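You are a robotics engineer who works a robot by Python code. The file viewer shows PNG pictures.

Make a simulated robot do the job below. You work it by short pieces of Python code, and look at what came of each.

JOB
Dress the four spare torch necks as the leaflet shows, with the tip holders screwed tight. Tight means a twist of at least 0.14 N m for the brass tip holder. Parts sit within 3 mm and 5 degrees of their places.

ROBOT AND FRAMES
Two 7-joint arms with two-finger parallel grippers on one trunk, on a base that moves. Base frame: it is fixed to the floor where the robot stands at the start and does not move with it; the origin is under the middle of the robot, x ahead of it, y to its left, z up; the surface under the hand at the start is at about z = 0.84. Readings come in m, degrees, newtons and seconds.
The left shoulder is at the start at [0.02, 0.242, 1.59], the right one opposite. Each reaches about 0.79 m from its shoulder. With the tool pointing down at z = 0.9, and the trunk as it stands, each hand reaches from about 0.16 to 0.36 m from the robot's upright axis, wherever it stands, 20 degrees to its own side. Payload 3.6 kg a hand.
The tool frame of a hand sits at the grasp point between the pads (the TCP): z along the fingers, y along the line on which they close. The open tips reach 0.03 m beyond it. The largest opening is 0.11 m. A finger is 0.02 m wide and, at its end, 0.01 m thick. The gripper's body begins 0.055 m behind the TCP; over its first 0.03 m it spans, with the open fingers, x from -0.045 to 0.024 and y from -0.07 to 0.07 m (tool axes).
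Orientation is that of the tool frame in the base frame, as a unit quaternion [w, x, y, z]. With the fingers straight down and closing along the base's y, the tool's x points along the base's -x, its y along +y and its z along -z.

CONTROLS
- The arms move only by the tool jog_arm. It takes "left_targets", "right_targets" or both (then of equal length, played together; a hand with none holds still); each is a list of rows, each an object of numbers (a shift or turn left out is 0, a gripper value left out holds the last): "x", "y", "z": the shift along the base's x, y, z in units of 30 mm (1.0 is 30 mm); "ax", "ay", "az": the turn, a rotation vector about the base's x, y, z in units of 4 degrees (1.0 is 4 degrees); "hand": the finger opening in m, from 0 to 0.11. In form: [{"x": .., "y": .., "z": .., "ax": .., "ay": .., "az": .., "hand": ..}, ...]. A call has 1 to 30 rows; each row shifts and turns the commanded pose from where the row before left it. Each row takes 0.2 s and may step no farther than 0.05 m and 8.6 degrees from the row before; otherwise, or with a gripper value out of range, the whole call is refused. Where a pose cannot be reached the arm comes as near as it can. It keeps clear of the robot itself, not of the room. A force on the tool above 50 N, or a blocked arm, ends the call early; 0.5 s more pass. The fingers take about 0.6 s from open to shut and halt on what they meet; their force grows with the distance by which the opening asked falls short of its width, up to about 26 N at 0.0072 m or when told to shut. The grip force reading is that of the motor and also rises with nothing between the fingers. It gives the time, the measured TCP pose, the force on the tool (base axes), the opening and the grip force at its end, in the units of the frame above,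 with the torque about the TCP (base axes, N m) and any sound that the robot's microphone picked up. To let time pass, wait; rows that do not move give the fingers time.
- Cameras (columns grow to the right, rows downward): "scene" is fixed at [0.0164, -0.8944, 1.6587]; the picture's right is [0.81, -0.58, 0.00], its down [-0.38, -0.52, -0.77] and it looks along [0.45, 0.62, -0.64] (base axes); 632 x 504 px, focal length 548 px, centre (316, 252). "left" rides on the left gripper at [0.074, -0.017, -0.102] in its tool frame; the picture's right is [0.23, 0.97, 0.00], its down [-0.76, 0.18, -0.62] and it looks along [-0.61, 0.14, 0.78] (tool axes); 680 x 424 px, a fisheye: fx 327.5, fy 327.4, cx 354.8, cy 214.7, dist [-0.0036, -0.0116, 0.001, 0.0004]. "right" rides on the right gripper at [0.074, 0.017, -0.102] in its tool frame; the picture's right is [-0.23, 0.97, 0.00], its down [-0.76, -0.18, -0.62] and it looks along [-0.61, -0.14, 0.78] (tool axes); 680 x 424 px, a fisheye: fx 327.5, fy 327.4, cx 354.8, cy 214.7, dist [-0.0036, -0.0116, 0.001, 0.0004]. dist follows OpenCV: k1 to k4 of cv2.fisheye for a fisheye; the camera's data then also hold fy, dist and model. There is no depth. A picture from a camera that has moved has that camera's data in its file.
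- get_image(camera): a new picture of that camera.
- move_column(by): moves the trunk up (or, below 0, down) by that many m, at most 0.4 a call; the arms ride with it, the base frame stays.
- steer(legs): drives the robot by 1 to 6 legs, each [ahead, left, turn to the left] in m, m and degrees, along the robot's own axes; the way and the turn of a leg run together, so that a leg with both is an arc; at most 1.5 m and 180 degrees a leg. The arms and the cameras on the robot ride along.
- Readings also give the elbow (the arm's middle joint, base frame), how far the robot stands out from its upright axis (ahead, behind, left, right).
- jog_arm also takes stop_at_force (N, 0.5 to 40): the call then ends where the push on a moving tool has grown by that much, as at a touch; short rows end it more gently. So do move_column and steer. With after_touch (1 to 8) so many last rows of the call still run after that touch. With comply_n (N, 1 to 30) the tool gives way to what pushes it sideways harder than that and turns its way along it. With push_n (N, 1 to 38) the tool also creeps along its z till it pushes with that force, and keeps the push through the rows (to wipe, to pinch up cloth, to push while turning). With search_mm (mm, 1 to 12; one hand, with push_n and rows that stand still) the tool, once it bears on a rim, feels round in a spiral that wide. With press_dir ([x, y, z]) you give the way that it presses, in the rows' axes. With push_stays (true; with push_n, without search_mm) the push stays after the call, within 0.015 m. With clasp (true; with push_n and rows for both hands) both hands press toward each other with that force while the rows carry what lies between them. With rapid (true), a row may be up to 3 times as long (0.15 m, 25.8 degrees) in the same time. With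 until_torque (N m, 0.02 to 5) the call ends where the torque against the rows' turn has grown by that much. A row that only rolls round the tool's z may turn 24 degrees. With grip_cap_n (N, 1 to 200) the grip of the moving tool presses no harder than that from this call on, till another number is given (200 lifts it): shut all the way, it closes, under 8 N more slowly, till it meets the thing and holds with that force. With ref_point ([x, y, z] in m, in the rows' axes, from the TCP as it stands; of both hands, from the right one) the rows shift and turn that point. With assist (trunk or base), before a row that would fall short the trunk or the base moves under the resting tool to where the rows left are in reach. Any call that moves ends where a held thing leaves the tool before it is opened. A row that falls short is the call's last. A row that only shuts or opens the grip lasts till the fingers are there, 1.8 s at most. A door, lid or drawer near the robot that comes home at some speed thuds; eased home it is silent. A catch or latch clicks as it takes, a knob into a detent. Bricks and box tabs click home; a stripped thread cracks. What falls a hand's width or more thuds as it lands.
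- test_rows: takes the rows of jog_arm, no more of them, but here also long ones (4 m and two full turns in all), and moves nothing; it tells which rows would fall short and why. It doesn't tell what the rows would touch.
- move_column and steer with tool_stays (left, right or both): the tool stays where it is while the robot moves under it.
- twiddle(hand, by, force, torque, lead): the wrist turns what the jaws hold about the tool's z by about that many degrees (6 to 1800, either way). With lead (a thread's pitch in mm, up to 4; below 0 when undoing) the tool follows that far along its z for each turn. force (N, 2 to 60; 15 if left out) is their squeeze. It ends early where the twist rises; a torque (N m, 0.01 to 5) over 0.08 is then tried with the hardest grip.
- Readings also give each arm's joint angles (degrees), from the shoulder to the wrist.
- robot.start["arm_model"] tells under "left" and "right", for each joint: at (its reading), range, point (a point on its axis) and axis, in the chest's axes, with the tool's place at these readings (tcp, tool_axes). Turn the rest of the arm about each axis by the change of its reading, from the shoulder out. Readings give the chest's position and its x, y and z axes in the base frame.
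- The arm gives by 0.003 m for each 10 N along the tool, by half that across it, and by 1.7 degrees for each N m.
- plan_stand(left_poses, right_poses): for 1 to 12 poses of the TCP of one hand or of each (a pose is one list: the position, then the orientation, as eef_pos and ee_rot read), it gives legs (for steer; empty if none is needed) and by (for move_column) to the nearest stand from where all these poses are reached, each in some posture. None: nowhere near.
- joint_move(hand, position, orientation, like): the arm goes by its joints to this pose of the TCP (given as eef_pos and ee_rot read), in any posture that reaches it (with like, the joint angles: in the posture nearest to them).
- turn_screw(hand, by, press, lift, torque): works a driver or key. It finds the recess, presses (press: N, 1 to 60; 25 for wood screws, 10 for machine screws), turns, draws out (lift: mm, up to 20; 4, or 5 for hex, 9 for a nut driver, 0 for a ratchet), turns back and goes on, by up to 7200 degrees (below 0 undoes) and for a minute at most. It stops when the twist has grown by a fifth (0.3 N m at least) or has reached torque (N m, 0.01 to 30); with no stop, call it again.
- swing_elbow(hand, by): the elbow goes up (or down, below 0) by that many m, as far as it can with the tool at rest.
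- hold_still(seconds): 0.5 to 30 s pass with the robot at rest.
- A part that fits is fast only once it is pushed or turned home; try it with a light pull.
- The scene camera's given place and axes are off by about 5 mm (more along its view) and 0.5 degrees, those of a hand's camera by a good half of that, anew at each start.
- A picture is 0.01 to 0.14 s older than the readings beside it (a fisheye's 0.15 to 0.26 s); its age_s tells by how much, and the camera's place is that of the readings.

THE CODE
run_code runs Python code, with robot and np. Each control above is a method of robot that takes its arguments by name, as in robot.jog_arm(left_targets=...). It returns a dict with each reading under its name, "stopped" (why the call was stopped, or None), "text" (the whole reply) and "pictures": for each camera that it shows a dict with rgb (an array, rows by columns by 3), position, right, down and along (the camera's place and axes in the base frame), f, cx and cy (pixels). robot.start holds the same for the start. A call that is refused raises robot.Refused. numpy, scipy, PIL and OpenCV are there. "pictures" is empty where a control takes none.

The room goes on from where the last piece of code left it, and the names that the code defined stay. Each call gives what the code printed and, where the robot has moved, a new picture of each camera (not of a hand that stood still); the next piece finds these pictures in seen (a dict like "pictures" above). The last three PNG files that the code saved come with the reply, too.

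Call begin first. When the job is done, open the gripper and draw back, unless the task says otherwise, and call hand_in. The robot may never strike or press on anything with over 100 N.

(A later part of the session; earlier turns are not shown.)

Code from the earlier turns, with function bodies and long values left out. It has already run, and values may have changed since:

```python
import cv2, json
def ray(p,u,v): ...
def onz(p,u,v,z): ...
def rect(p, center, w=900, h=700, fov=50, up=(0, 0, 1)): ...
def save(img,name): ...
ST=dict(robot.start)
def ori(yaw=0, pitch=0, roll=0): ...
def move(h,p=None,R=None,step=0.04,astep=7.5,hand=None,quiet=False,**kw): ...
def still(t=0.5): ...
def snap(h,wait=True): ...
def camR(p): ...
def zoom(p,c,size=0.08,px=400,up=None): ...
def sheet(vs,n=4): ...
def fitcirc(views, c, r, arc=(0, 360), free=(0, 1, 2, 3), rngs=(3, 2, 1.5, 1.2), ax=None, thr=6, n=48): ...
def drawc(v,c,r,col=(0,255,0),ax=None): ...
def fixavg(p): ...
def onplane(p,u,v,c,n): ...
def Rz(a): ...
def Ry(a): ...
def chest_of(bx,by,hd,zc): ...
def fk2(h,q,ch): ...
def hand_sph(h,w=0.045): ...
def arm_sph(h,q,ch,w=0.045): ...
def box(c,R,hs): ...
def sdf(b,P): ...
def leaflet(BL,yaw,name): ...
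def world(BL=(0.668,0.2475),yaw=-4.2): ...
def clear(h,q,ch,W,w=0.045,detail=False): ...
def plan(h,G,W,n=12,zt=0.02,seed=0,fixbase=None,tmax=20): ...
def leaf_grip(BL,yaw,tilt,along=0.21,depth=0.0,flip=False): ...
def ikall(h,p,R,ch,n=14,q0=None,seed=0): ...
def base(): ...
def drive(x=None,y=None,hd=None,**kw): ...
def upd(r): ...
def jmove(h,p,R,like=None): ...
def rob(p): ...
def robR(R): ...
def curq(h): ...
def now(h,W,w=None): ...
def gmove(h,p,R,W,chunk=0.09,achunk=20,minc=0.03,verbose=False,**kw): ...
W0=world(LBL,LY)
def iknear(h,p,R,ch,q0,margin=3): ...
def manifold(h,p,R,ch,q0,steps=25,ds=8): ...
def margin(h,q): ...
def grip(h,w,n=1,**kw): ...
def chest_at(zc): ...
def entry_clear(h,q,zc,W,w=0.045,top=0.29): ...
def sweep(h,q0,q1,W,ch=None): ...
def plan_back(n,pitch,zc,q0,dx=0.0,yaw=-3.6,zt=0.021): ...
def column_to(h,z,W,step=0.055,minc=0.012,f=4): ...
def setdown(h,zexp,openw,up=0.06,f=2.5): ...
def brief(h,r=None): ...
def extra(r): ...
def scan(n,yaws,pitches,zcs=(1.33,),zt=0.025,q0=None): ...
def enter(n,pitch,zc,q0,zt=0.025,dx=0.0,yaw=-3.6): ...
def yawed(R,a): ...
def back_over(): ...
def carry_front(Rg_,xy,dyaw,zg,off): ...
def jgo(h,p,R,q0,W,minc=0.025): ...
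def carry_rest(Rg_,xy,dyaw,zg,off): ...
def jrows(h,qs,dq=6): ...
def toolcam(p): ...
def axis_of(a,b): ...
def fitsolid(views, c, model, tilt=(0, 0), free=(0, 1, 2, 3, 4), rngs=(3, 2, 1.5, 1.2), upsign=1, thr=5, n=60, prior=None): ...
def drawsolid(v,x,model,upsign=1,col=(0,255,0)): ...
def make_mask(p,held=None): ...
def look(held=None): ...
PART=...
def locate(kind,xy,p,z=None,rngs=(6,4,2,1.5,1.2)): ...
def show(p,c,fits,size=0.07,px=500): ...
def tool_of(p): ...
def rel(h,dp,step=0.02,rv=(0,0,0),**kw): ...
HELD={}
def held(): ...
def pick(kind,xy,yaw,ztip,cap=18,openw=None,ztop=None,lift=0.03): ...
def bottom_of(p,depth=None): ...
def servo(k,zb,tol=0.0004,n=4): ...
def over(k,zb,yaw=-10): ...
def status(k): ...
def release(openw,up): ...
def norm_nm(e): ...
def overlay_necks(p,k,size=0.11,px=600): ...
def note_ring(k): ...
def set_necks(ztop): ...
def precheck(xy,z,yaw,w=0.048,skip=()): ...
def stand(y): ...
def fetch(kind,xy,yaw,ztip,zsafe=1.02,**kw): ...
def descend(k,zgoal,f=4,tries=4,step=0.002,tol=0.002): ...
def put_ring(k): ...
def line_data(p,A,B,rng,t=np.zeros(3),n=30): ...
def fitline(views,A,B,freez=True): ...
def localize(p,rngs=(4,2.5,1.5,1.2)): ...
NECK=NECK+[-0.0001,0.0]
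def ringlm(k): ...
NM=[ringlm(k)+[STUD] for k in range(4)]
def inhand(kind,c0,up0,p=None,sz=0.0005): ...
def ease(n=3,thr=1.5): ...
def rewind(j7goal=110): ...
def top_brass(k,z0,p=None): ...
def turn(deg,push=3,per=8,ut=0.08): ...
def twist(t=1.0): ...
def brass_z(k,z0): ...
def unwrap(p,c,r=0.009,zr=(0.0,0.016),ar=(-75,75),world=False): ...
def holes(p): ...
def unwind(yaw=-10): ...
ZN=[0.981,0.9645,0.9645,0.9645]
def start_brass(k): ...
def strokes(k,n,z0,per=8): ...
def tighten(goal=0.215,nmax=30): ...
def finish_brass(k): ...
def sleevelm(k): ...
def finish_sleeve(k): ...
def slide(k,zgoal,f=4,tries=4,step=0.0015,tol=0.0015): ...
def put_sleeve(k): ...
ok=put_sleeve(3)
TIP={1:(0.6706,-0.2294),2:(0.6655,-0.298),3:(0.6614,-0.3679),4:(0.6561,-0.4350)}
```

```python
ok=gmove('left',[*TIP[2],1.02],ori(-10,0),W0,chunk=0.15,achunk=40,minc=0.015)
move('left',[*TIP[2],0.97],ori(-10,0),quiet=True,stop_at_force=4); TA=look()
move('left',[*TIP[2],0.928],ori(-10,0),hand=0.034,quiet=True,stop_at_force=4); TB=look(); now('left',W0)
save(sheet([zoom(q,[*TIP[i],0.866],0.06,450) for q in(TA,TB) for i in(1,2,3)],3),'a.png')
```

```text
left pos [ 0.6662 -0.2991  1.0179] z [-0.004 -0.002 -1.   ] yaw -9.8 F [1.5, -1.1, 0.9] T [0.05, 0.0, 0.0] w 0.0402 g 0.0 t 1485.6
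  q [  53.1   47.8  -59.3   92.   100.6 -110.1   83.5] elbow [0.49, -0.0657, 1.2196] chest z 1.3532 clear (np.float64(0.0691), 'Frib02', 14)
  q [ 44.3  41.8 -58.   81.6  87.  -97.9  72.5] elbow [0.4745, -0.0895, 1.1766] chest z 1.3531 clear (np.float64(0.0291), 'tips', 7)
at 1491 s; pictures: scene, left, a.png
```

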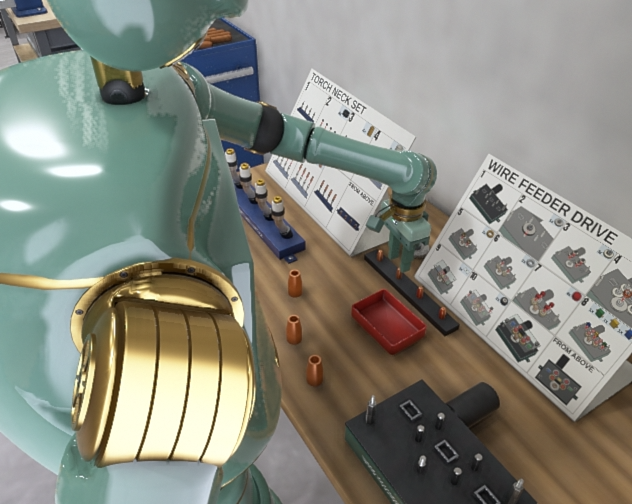

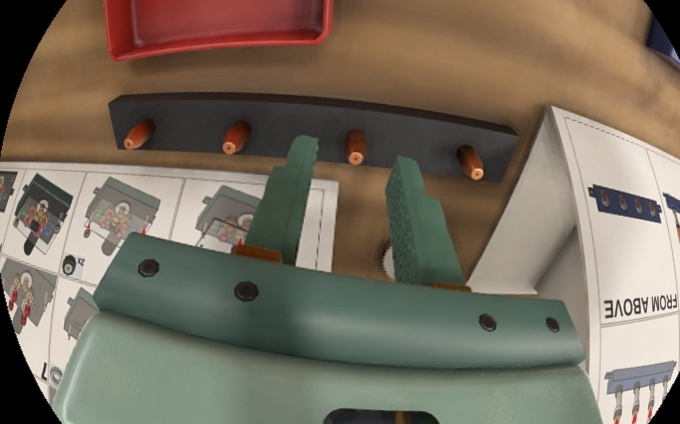

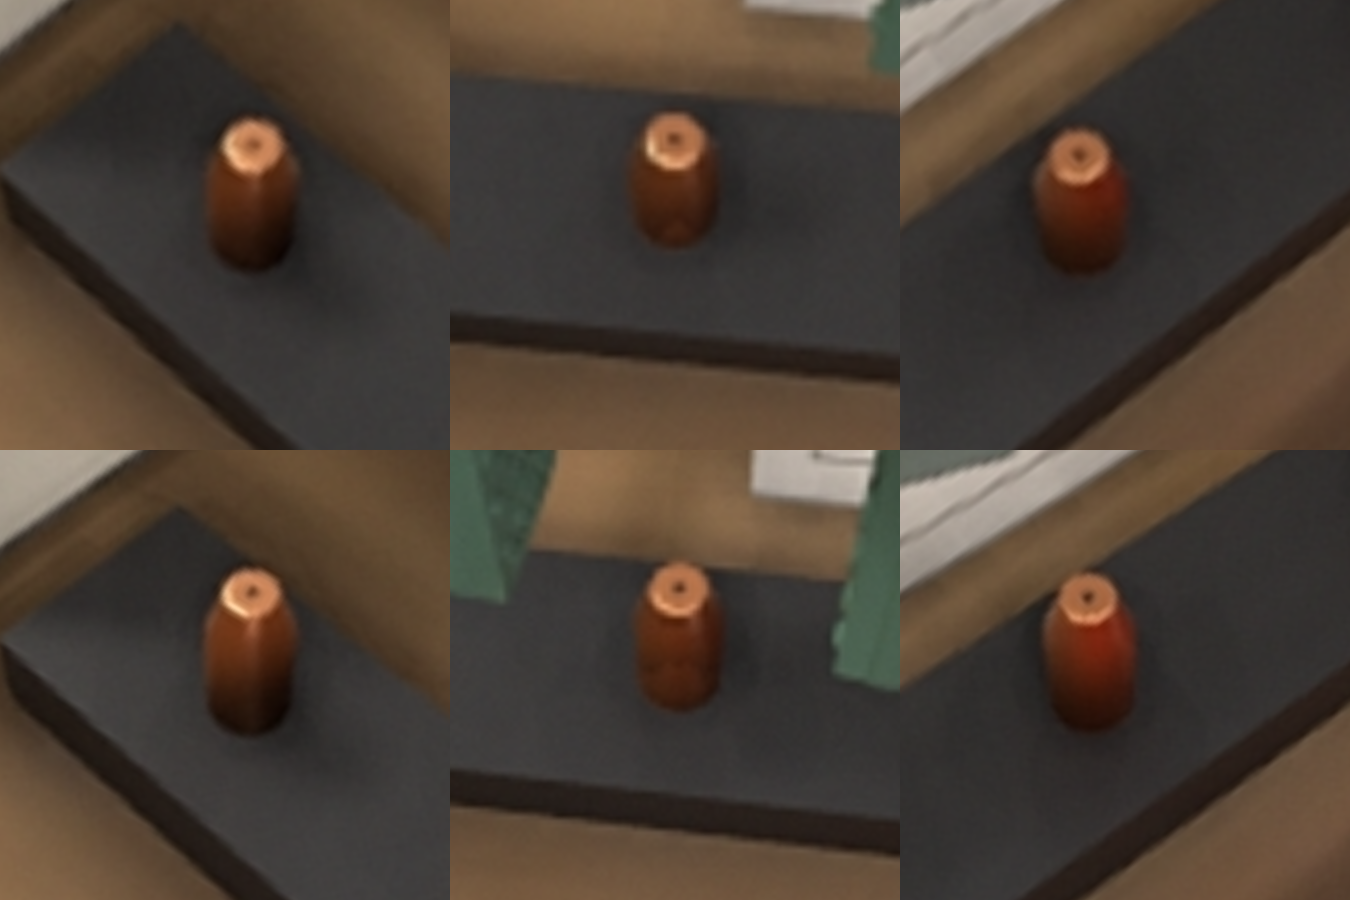

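```python
for i in (1,2,3):
    best=[]
    for r_ in (0.0034,0.0037,0.004):
        f=fitsolid([TA,TB],[*TIP[i],0.881],[(0,r_,[(0,354)])],free=(0,1,2),rngs=(4,3,2,1.5,1.2),thr=3); print(i,r_,f[0][:3].round(4),f[1:])
    c=f[0][:3]
    for r_ in (0.0055,0.006):
        g=fitsolid([TA,TB],[c[0],c[1],0.854],[(0,r_,[(105,255)])],free=(2,),rngs=(4,3,2,1.5,1.2),thr=2); print('  foot',r_,g[0][2].round(4),g[1:])
```

```text
1 0.0034 [ 0.6712 -0.2301  0.8751] (0.5, 101)
1 0.0037 [ 0.6756 -0.2263  0.8688] (0.42, 101)
1 0.004 [ 0.6752 -0.2268  0.8699] (0.48, 101)
  foot 0.0055 0.8531 (0.55, 29)
  foot 0.006 0.8533 (0.63, 28)
2 0.0034 [ 0.6636 -0.2982  0.8824] (0.38, 81)
2 0.0037 [ 0.651  -0.2981  0.9088] (0.57, 96)
2 0.004 [ 0.6558 -0.2977  0.8995] (0.5, 98)
  foot 0.0055 0.851 (0.43, 27)
  foot 0.006 0.8519 (0.6, 30)
3 0.0034 [ 0.6663 -0.3748  0.8702] (0.43, 49)
3 0.0037 [ 0.6717 -0.3794  0.859 ] (0.48, 53)
3 0.004 [ 0.6531 -0.3604  0.8979] (0.37, 53)
  foot 0.0055 0.8586 (0.53, 18)
  foot 0.006 0.8599 (0.41, 16)
at 1491 s; pictures: none, as the robot has not moved
```

```python
ok=gmove('left',[TIP[3][0],TIP[3][1],0.93],ori(-10,0),W0,chunk=0.15,achunk=40,minc=0.015); TC_=look()
def dot(p,c):
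    v=zoom(p,c,0.03,300); g=cv2.GaussianBlur(v['rgb'].astype(np.float32).sum(2),(0,0),3)
    G=cv2.GaussianBlur(g,(0,0),16)-g; B=cv2.GaussianBlur(g,(0,0),14)
    S=G*(B>np.percentile(B,96)); yy,xx=np.unravel_index(S.argmax(),S.shape)
    w=np.clip(G[yy-10:yy+11,xx-10:xx+11]-0.5*G[yy,xx],0,None); my,mx=np.mgrid[-10:11,-10:11]; u=xx+(w*mx).sum()/w.sum(); vv=yy+(w*my).sum()/w.sum()
    cv2.circle(v['rgb'],(int(round(u)),int(round(vv))),2,(0,255,0),-1); return v,u,vv
vs=[]
for i in (1,2,3,4):
    A=np.zeros((3,3)); bb=np.zeros(3); rays=[]
    for q in (TB,TC_):
        v,u,vv=dot(q,[*TIP[i],0.879]); vs.append(v); o,d=ray(v,u,vv); d=d/np.linalg.norm(d); M=np.eye(3)-np.outer(d,d); A+=M; bb+=M@o; rays.append((o,M))
    X=np.linalg.solve(A,bb); print(i,X.round(4),[round(np.linalg.norm(M@(X-o))*1000,2) for o,M in rays])
save(sheet(vs,4),'a.png')
```

```text
left pos [ 0.6632 -0.3681  0.9319] z [-0.004  0.002 -1.   ] yaw -9.9 F [-0.8, -0.6, 0.1] T [0.03, -0.01, -0.02] w 0.0344 g 0.1 t 1492.4
  q [  48.4   32.1  -60.4   76.    85.8 -101.1   78.2] elbow [0.4871, -0.1422, 1.1714] chest z 1.352 clear (np.float64(0.0304), 'tips', 0)
1 [ 0.6469 -0.2522  0.9245] [np.float64(2.2), np.float64(2.2)]
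2 [ 0.6693 -0.2982  0.8837] [np.float64(0.27), np.float64(0.27)]
3 [ 0.6656 -0.3652  0.883 ] [np.float64(0.28), np.float64(0.28)]
4 [ 0.6619 -0.4328  0.8821] [np.float64(0.24), np.float64(0.24)]
at 1493 s; pictures: scene, left, a.png
```

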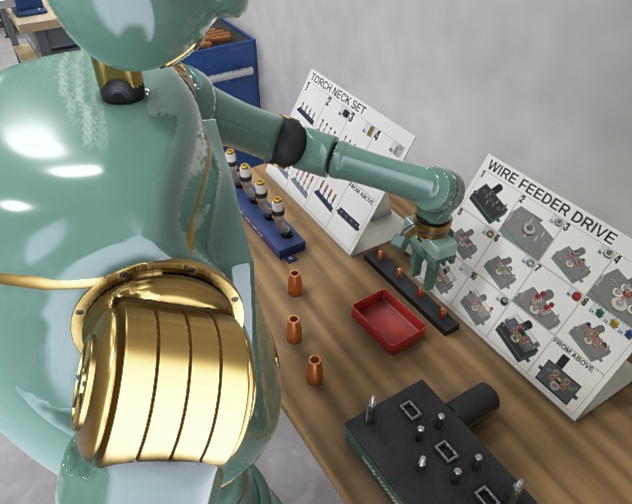

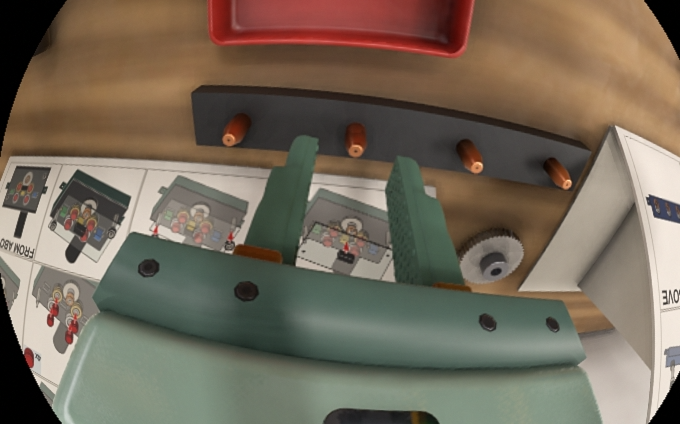

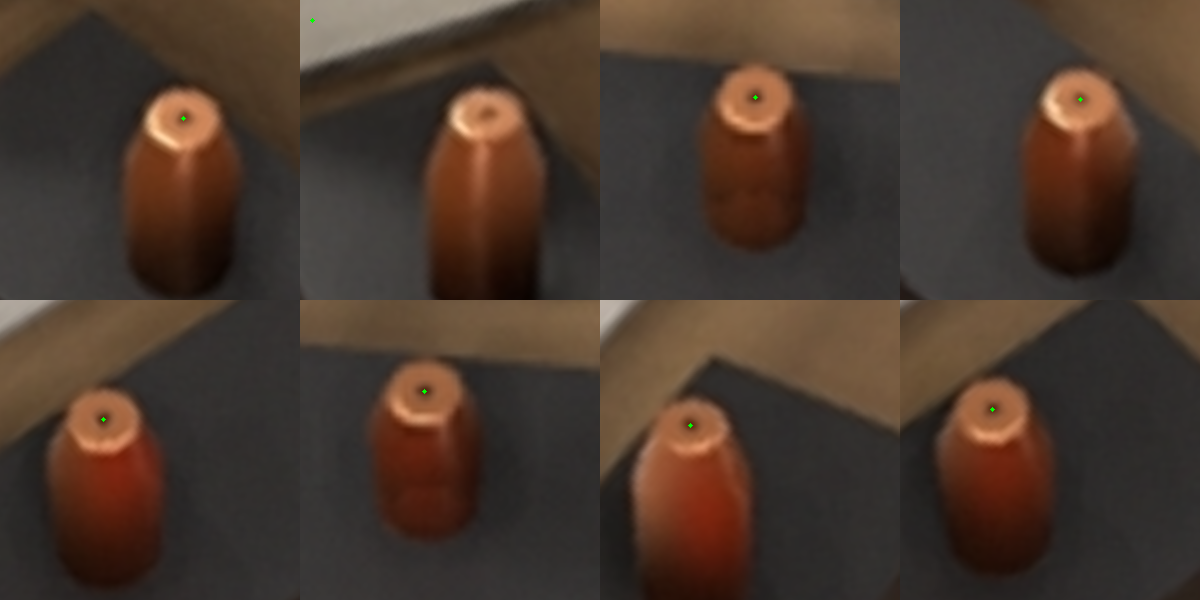

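```python
TIP={1:(0.6730,-0.2310),2:(0.6693,-0.2982),3:(0.6656,-0.3652),4:(0.6619,-0.4328)}
vs=[]
for i in (2,3,4):
    for q in (TB,TC_):
        v,u,vv=dot(q,[*TIP[i],0.883]); c=onz(v,u,vv,0.883)
        a=fitcirc([q],c,0.0037,free=(0,1,3),rngs=(1.5,1.2,1.0),thr=3)
        g=fitcirc([q],[c[0],c[1],0.859],0.006,arc=(100,260),free=(2,3),rngs=(4,3,2,1.5,1.2),thr=1.5)
        print(i,c.round(4),a[0].round(4),round(a[1],2),'foot',g[0].round(4),round(g[1],2),g[2])
        z=zoom(q,[*TIP[i],0.868],0.04,400); z['rgb']=(255*(z['rgb']/255.)**0.6).astype(np.uint8); drawc(z,a[0][:3],a[0][3]); drawc(z,g[0][:3],g[0][3]); vs.append(z)
save(sheet(vs,3),'a.png')
```

```text
2 [ 0.6694 -0.2982  0.883 ] [ 0.6691 -0.2982  0.883   0.0036] 0.11 foot [ 0.6694 -0.2982  0.8583  0.0058] 0.19 22
2 [ 0.67   -0.2978  0.883 ] [ 0.6698 -0.2979  0.883   0.0036] 0.13 foot [ 0.67   -0.2978  0.858   0.0057] 0.07 22
Traceback (most recent call last):
  File "code153", line 5, in <module>
    v,u,vv=dot(q,[*TIP[i],0.883]); c=onz(v,u,vv,0.883)
           ~~~^^^^^^^^^^^^^^^^^^^
  File "code152", line 6, in dot
    w=np.clip(G[yy-10:yy+11,xx-10:xx+11]-0.5*G[yy,xx],0,None); my,mx=np.mgrid[-10:11,-10:11]; u=xx+(w*mx).sum()/w.sum(); vv=yy+(w*my).sum()/w.sum()
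                                                                                                    ~^~~
ValueError: operands could not be broadcast together with shapes (0,21) (21,21)
at 1493 s; pictures: none, as the robot has not moved
```

```python
PART['tip']={'h':0.025,'r':0.0058,'model':[(0,0.0036,[(0,354)]),(0.025,0.0058,[(105,255)])]}
ok=pick('tip',TIP[3],-10,0.862,cap=18,openw=0.028,ztop=0.883,lift=0.035); print(ok)
```

```text
found [ 0.6646 -0.3647] (0.18, 86) off [-0.4787 -0.6216]
at grasp off [ 0.916  -0.1738] (0.25, 86) tcp z 0.8908
left pos [ 0.6658 -0.3648  0.8901] z [-0.    -0.004 -1.   ] yaw -10.3 F [0.0, 0.2, 0.1] T [-0.03, 0.0, -0.04] w 0.011 g 15.7 t 1499.5
in hand [0.15 0.21 7.98] z prior 7.8 tilt [ 0.5 -0.2] (0.08, 53)
left pos [ 0.6648 -0.3649  0.9265] z [-0.    -0.004 -1.   ] yaw -10.3 F [0.2, 0.1, -0.9] T [-0.03, 0.0, 0.0] w 0.011 g 15.7 t 1501.5
True
at 1501 s; pictures: scene, left, a.png
```

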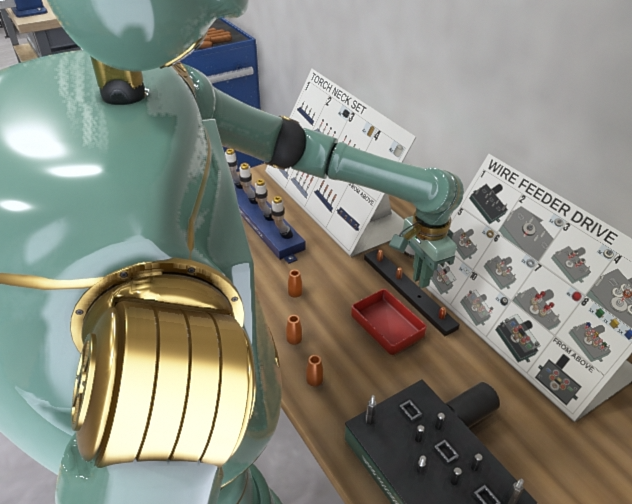

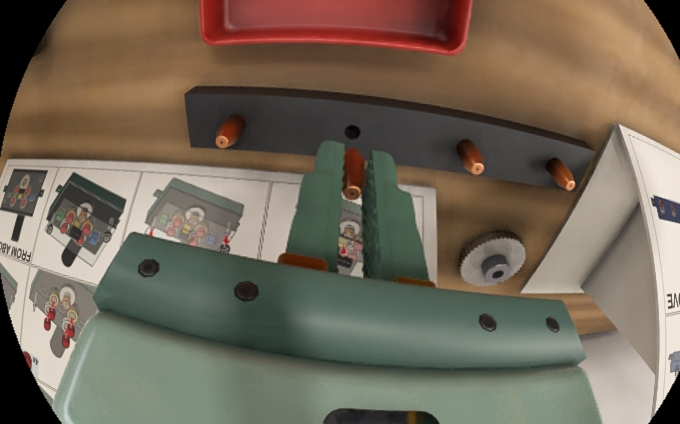

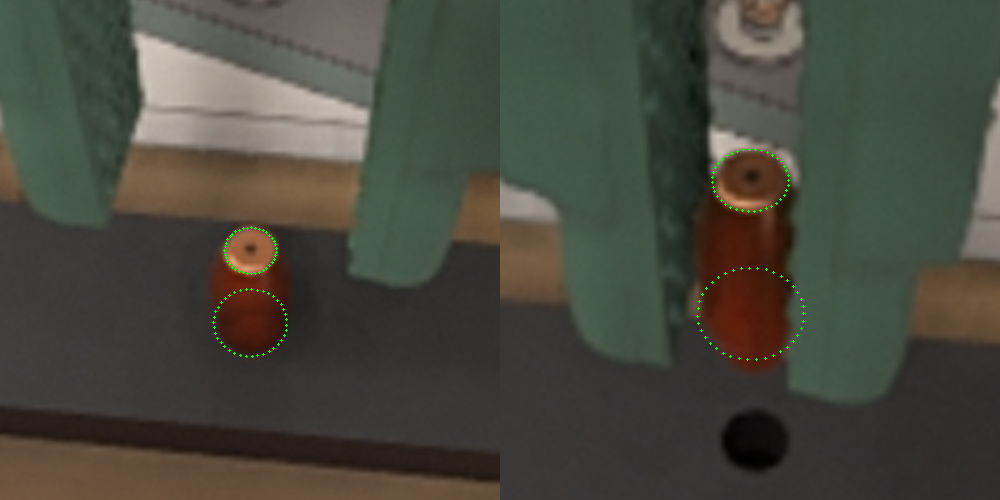

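```python
stand(-0.21)
p=snap('left'); T=toolcam(p); T['mask']=make_mask(p)
c=HELD['c']
v=rect(T,c+[0,0,0.022],800,800,2*np.degrees(np.arctan(0.022/0.14)),up=(0,0,-1)); v['rgb']=(255*(v['rgb']/255.)**0.6).astype(np.uint8); v0=dict(v); v0['rgb']=v['rgb'].copy()
drawc(v,c,0.0036); drawc(v,c-HELD['up']*0.025,0.0058); 
for d,col in((0.031,(255,255,0)),(0.034,(0,255,255)),(0.037,(255,0,255))): drawc(v,c-HELD['up']*d,0.0038,col)
save(sheet([v0,v],2),'a.png')
```

```text
left pos [ 0.5011 -0.297   1.0593] z [-0.008  0.003 -1.   ] yaw -20.0 F [-0.1, 0.1, 0.5] T [-0.04, -0.03, 0.0] w 0.011 g 16.2 t 1504.9
  q [  49.7   60.2  -64.3  132.2  105.7 -115.6  105.5] elbow [0.4631, -0.0108, 1.242] chest z 1.3516 clear (np.float64(0.1651), 'noz4', 1)
base [0.1271, -0.2108, -20.5] None [0.367, 0.309, 0.57, 0.438] chest [0.1438, -0.2136, 1.3513]
at 1508 s; pictures: scene, right, left, a.png
```

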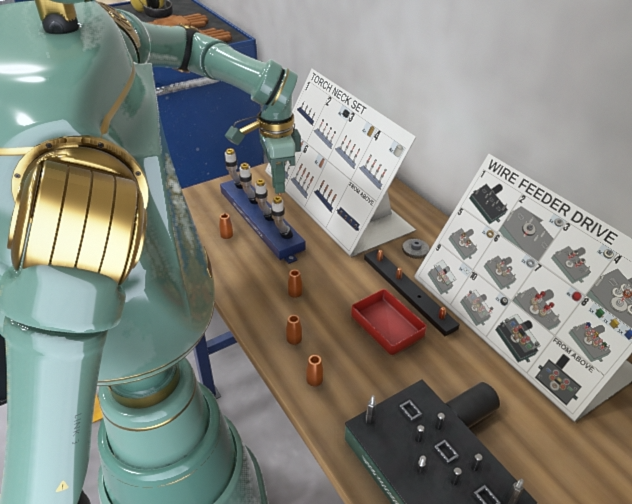

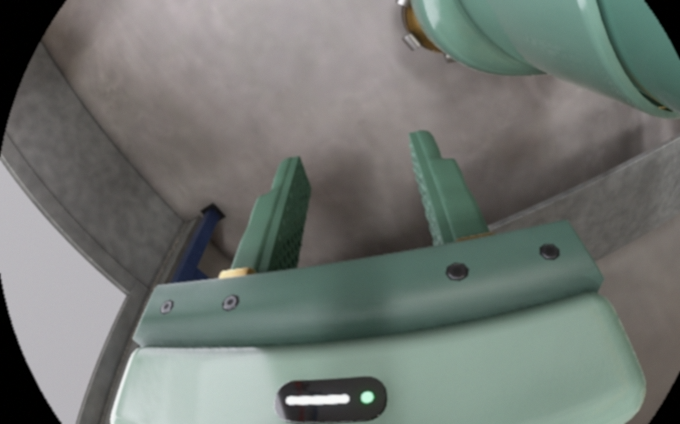

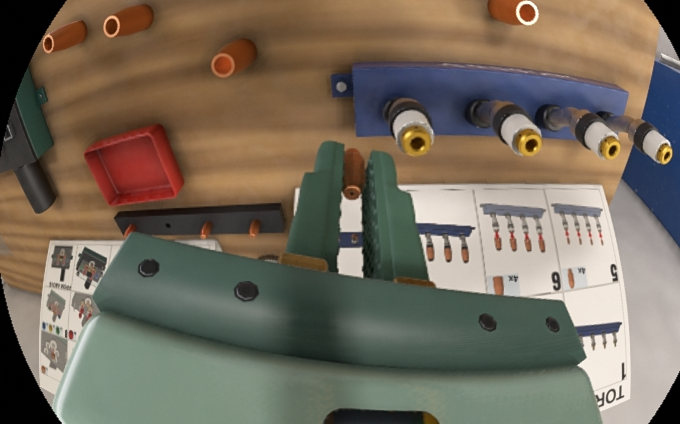

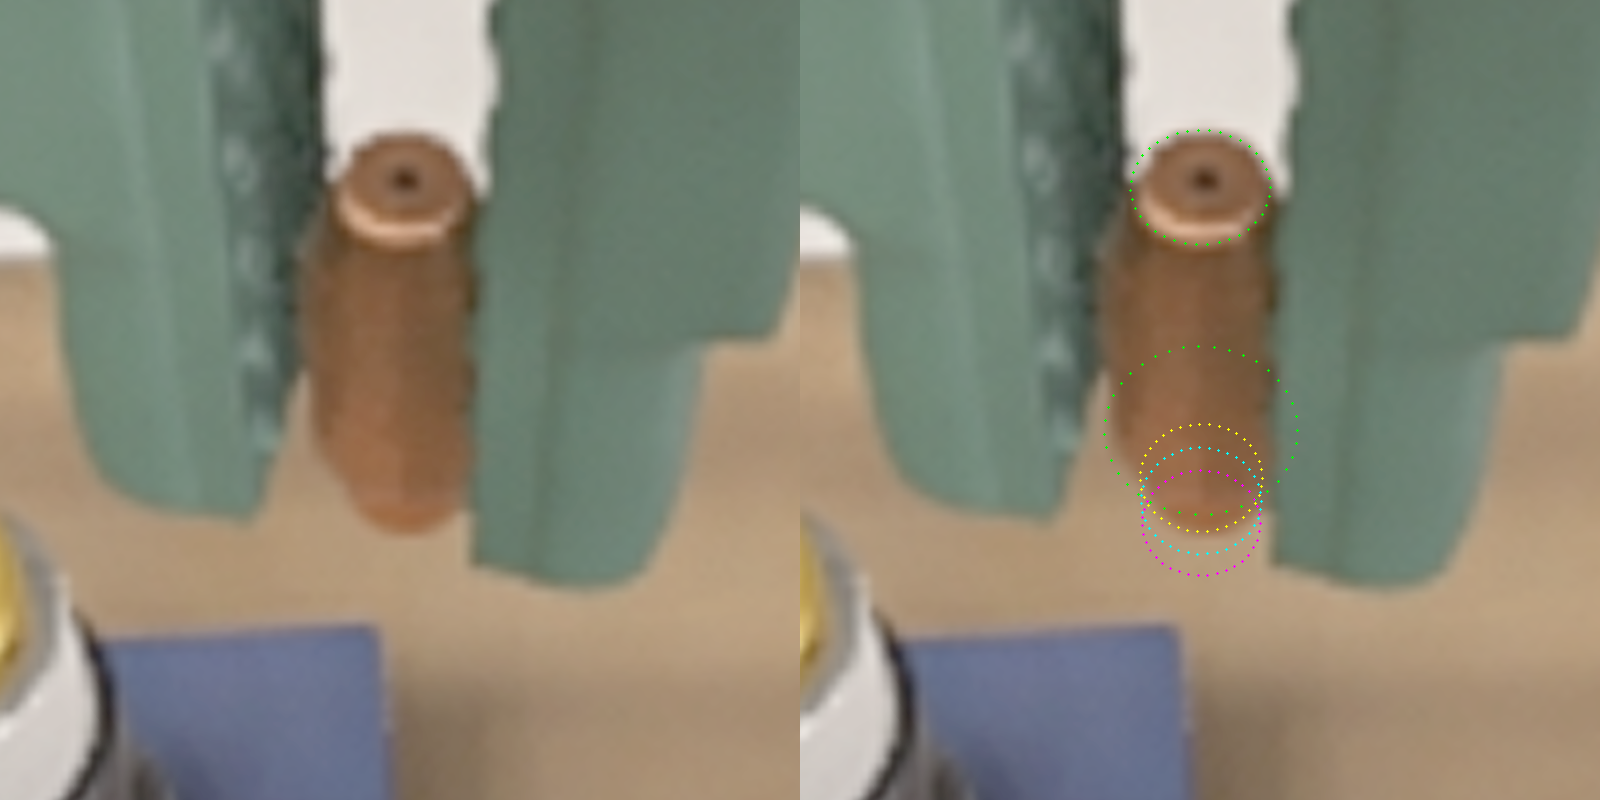

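```python
PART['tiph']={'h':0.0325,'r':0.0058,'model':[(0,0.0035,[(0,354)]),(0.0315,0.0038,[(115,245)])]}
v=inhand('tiph',HELD['c'],HELD['up'],sz=0.0003); save(v,'b.png')
k=0
if over(k,0.980+0.010):
    p,e=servo(k,0.980+0.003,tol=0.0003,n=5)
    z=zoom(p,[*NECK[k],0.985],0.06,700); z['rgb']=(255*(z['rgb']/255.)**0.7).astype(np.uint8); save(z,'a.png')
```

```text
in hand [ 0.08 -0.08  7.94] z prior 8.0 tilt [ 0.5 -0.3] (0.05, 63)
left pos [0.5403 0.1928 1.0388] z [ 0.004  0.002 -1.   ] yaw -10.0 F [-1.0, 0.0, -0.3] T [-0.02, 0.04, -0.02] w 0.011 g 16.2 t 1511.0
  q [ 32.8 105.3 -66.9 116.1 103.1 -61.3  42.1] elbow [0.3349, 0.3018, 1.4047] chest z 1.3514 clear (np.float64(0.0388), 'neck0', 1)
 err mm [ 1.99  2.52 -9.22] tilt [ 0.45 -0.59] t [-1.1 -0.7  1.6] (0.2, 336)
 err mm [ 0.16  0.07 -1.22] tilt [ 0.03 -0.26] t [-1.5 -0.  -0.6] (0.17, 282)
at 1514 s; pictures: scene, left, b.png, a.png
```

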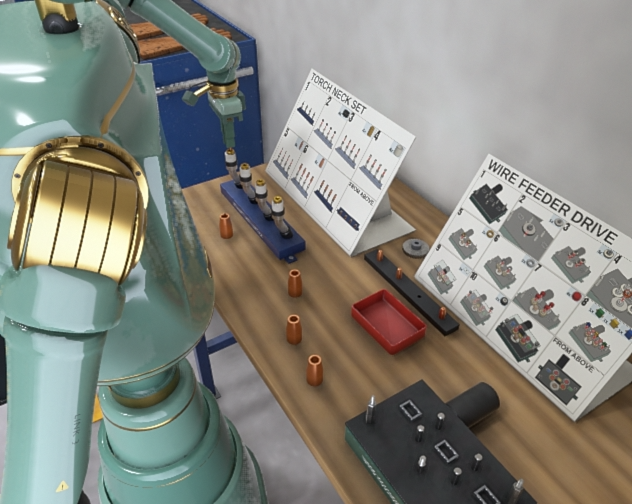

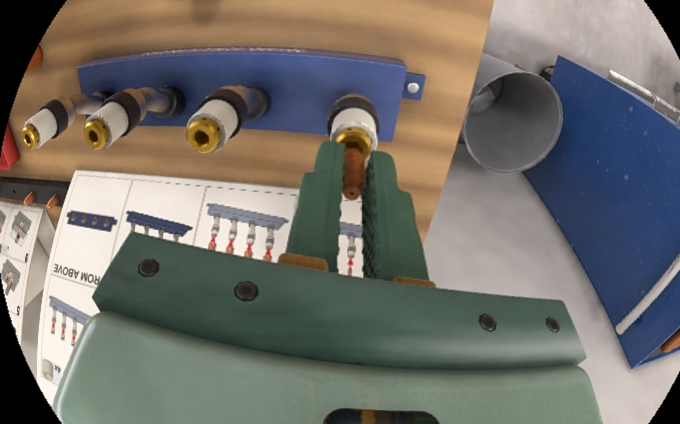

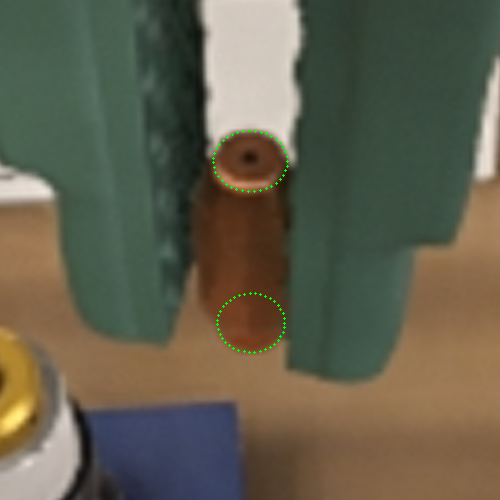

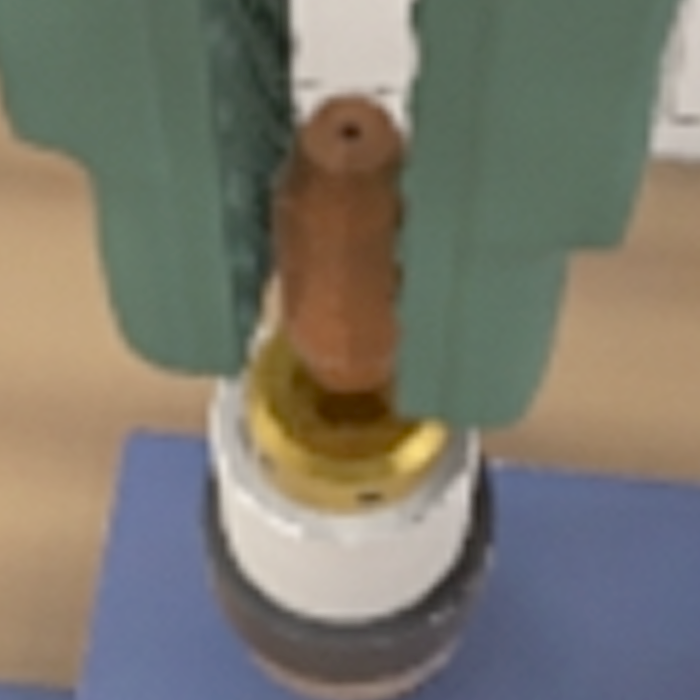

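```python
r=rel('left',[0,0,-0.015],step=0.001,stop_at_force=3); p,b_=status(k); brief('left')
z=zoom(p,[*NECK[k],0.985],0.06,700); z['rgb']=(255*(z['rgb']/255.)**0.7).astype(np.uint8); save(z,'a.png')
```

```text
>> stopped in row 5 (left hand): touch
 bottom z 0.9825 off [ 0.67 -0.12] F [-0.3, -0.1, 0.8] T [-0.01, -0.01, -0.04] w 0.011 (0.18, 266)
left pos [0.5418 0.1895 1.0221] z [ 0.004  0.002 -1.   ] yaw -10.1 F [-0.3, -0.1, 0.8] T [-0.01, -0.01, -0.04] w 0.011 g 16.7 t 1515.6
at 1516 s; pictures: scene, a.png
```

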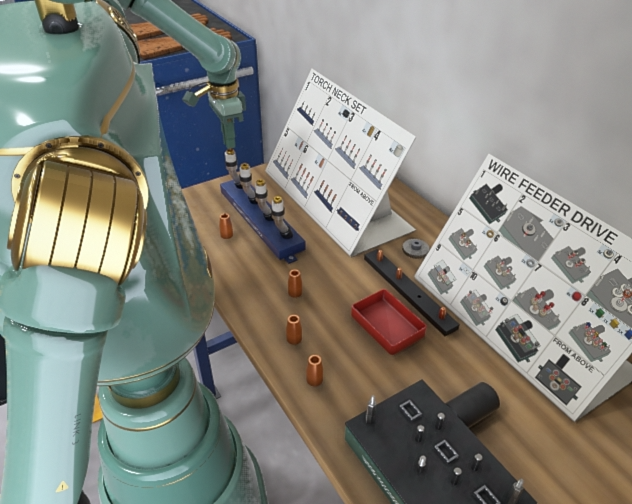

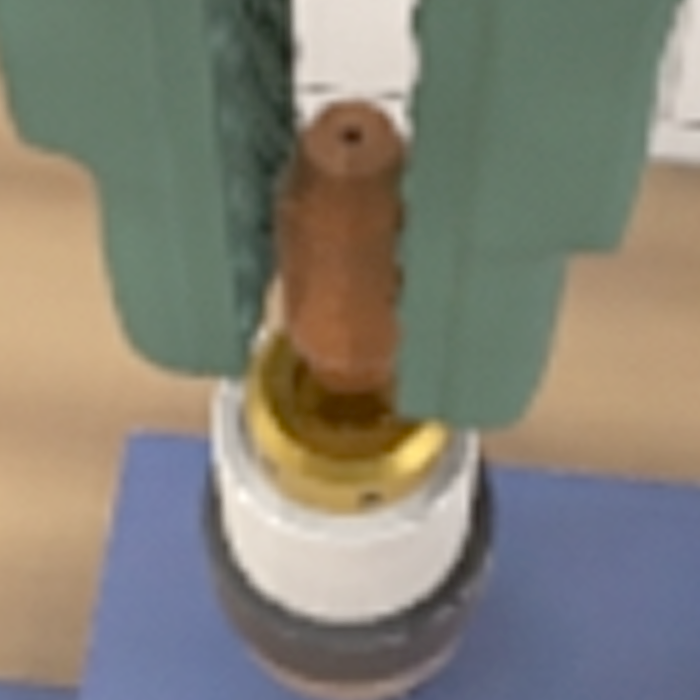

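```python
def tipview(k,p):
    z=zoom(p,[*NECK[k],0.985],0.05,600); z['rgb']=(255*(z['rgb']/255.)**0.7).astype(np.uint8); return z
rel('left',[-0.0012,0.0002,0.0]); p,b_=status(k); v1=tipview(k,p)
r=rel('left',[0,0,-0.012],step=0.001,stop_at_force=3); p,b_=status(k); brief('left')
save(sheet([v1,tipview(k,p)],2),'a.png')
```

```text
bottom z 0.9826 off [-0.38 -0.2 ] F [0.7, 1.0, -0.6] T [0.0, 0.02, 0.02] w 0.011 (0.16, 272)
  >> stopped in row 4 (left hand): touch
 bottom z 0.9811 off [-0.76 -0.28] F [-1.5, 0.0, 0.4] T [0.01, 0.06, -0.01] w 0.011 (0.18, 266)
left pos [0.54   0.1899 1.0209] z [ 0.004  0.002 -1.   ] yaw -10.1 F [-1.5, 0.0, 0.4] T [0.01, 0.06, -0.01] w 0.011 g 16.3 t 1518.5
at 1518 s; pictures: scene, a.png
```

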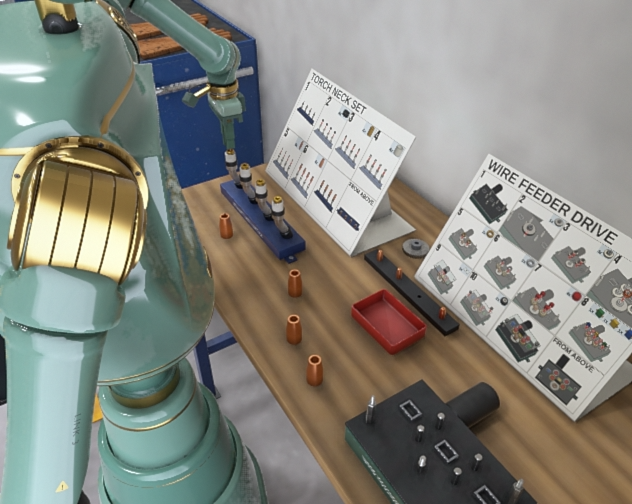

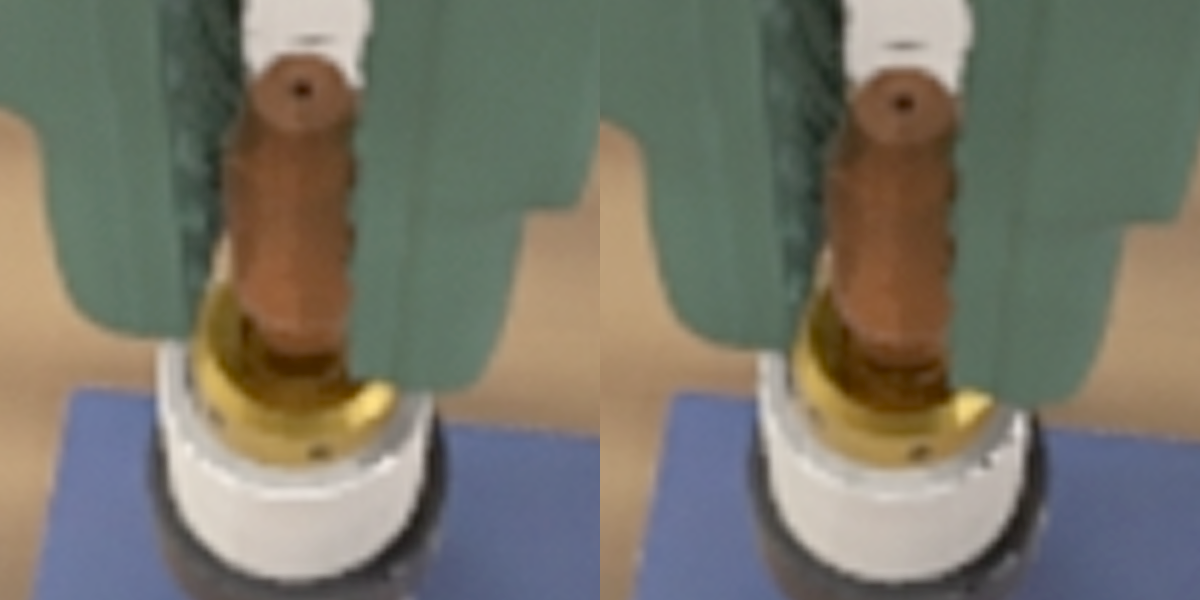

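```python
for i in range(3):
    still(0.6); F=np.array(ST['left_contact_force']); print(F)
    rel('left',[-0.0006 if i==0 else F[0]*0.0003,F[1]*0.0003,0.0])
    r=rel('left',[0,0,-0.010],step=0.001,stop_at_force=3); p,b_=status(k)
    if b_[2]<0.976: break
save(tipview(k,p),'a.png')
```

```text
[-1.7 -0.6 -0.2]
  >> stopped in row 4 (left hand): touch
 bottom z 0.9802 off [-1.18 -0.16] F [-1.6, 0.4, -0.6] T [0.03, 0.02, 0.01] w 0.011 (0.18, 269)
[-0.4 -0.2 -0.3]
  >> stopped in row 8 (left hand): touch
 bottom z 0.9735 off [-1.19 -0.18] F [0.0, -0.2, 1.0] T [0.02, 0.01, 0.01] w 0.011 (0.17, 257)
at 1525 s; pictures: scene, left, a.png
```

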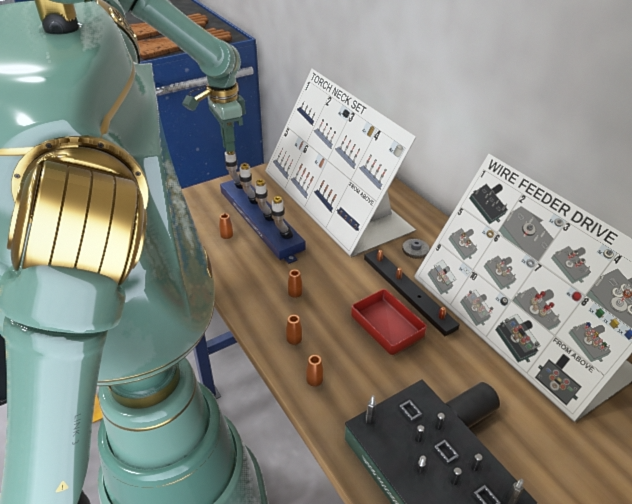

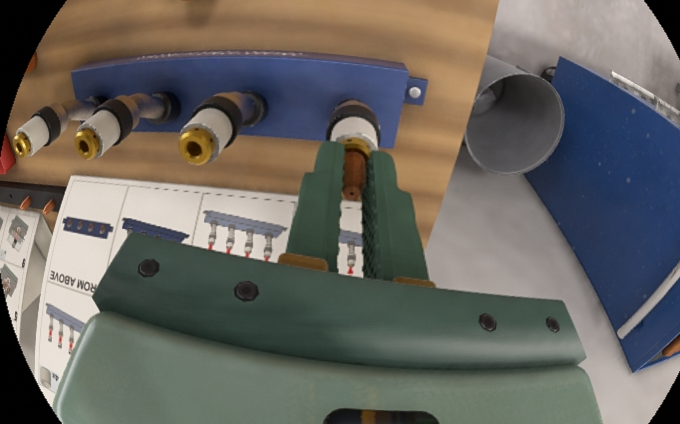

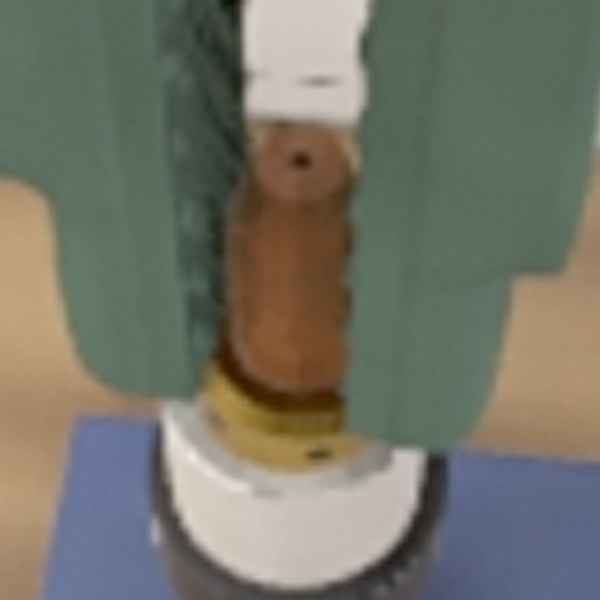

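```python
ease(thr=1.0)
r=upd(robot.jog_arm(left_targets=[{}]*8,push_n=8)); p,b_=status(k); v1=tipview(k,p)
print([l for l in r['text'].split('\n') if 'sound' in l.lower() or 'click' in l.lower()])
save(v1,'a.png')
```

```text
bottom z 0.9735 off [-1.19 -0.17] F [-0.7, 0.7, 9.5] T [-0.02, 0.05, -0.02] w 0.011 (0.17, 256)
[]
at 1528 s; pictures: scene, a.png
```

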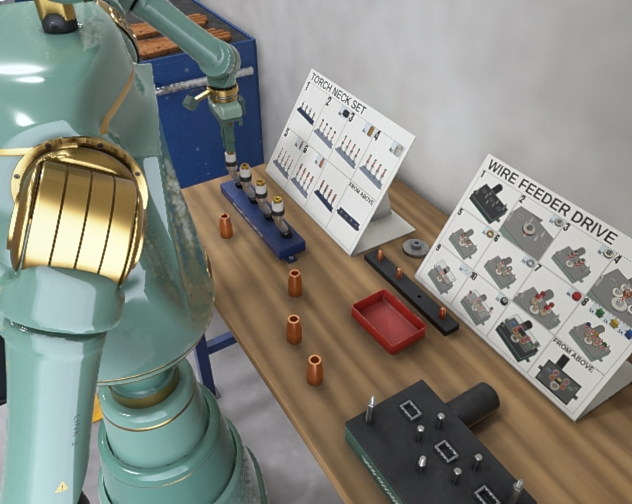

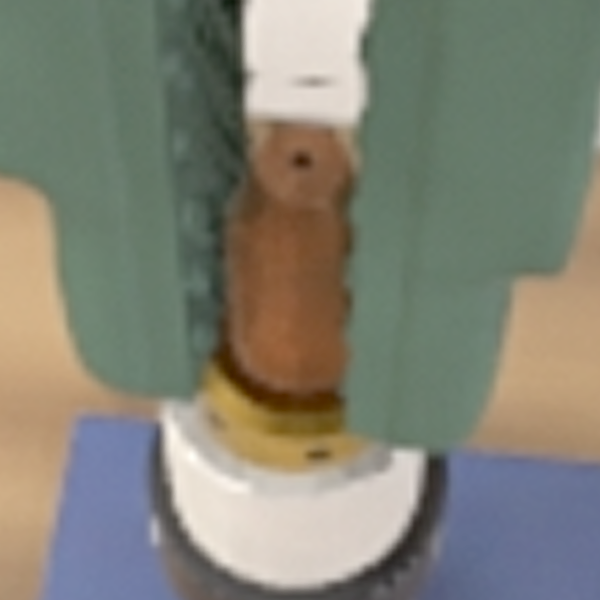

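```python
rel('left',[0,0,0.0015]); release(0.03,0.05); ZN[0]=1.006; set_necks(ZN)
NM[0]=sleevelm(0)[:2]
pa=localize(look())
gmove('left',[NECK[1][0]-0.06,NECK[1][1]-0.02,1.02],ori(-10,0),W0,chunk=0.15,achunk=40,minc=0.015)
pb=localize(look())
save(sheet([zoom(q,[*NECK[0],0.98],0.07,700) for q in(pa,pb)],2),'a.png')
```

```text
left pos [0.5405 0.1902 1.0618] z [ 0.004  0.002 -1.   ] yaw -10.1 F [-0.4, -0.1, -0.4] T [0.02, 0.0, -0.02] w 0.0299 g 0.1 t 1532.3
left pos [0.4747 0.0891 1.0188] z [ 0.004  0.002 -1.   ] yaw -10.1 F [0.1, 1.1, 0.5] T [0.0, -0.03, 0.01] w 0.0299 g 0.1 t 1534.2
  q [ 26.5  98.4 -64.2 135.8  82.7 -67.5  76.2] elbow [0.3579, 0.296, 1.3736] chest z 1.353 clear (np.float64(0.0458), 'neck1', 7)
at 1535 s; pictures: scene, left, a.png
```

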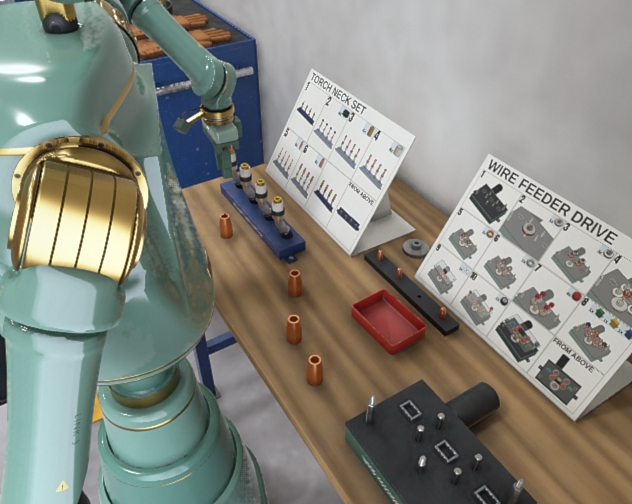

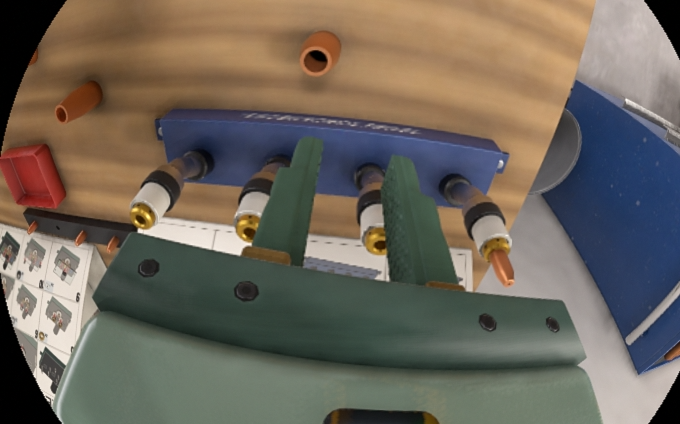

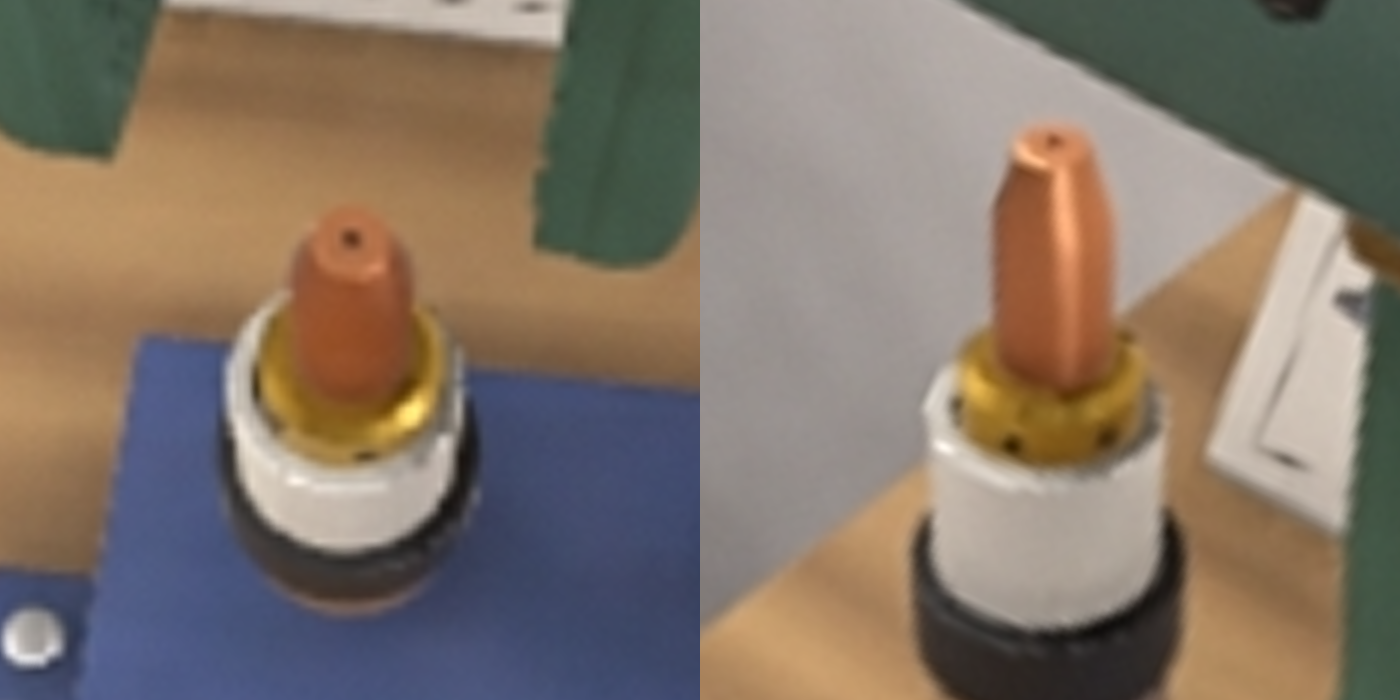

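```python
def dot(p,c,size=0.016):
    v=zoom(p,c,size,160); g=cv2.GaussianBlur(v['rgb'].astype(np.float32).sum(2),(0,0),3)
    G=cv2.GaussianBlur(g,(0,0),12)-g; my,mx=np.mgrid[:160,:160]; S=G*(np.hypot(mx-80,my-80)<28); yy,xx=np.unravel_index(S.argmax(),S.shape)
    w=np.clip(G[yy-10:yy+11,xx-10:xx+11]-0.5*G[yy,xx],0,None); my,mx=np.mgrid[-10:11,-10:11]; u=xx+(w*mx).sum()/w.sum(); vv=yy+(w*my).sum()/w.sum()
    cv2.circle(v['rgb'],(int(round(u)),int(round(vv))),2,(0,255,0),-1); return v,u,vv
def tridot(views,c):
    A=np.zeros((3,3)); bb=np.zeros(3); rays=[]; vs=[]
    for q in views:
        v,u,vv=dot(q,c); vs.append(v); o,d=ray(v,u,vv); d=d/np.linalg.norm(d); M=np.eye(3)-np.outer(d,d); A+=M; bb+=M@o; rays.append((o,M))
    X=np.linalg.solve(A,bb); return X,[round(np.linalg.norm(M@(X-o))*1000,2) for o,M in rays],vs
X,res,vs=tridot([pa,pb],[*NECK[0],1.005]); print(X.round(4),((X[:2]-NECK[0])*1000).round(2),res); save(sheet(vs,2),'a.png')
for n_ in ('VL','V9','Vr','V'):
    print(n_,globals()[n_]['rgb'].shape)
save(globals()['VL'],'b.png')
```

```text
[0.5407 0.1893 1.0047] [ 0.27 -0.12] [np.float64(0.04), np.float64(0.04)]
VL (1000, 1500, 3)
V9 (900, 1600, 3)
Vr (1200, 1200, 3)
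V (1100, 1400, 3)
at 1535 s; pictures: a.png, b.png
```

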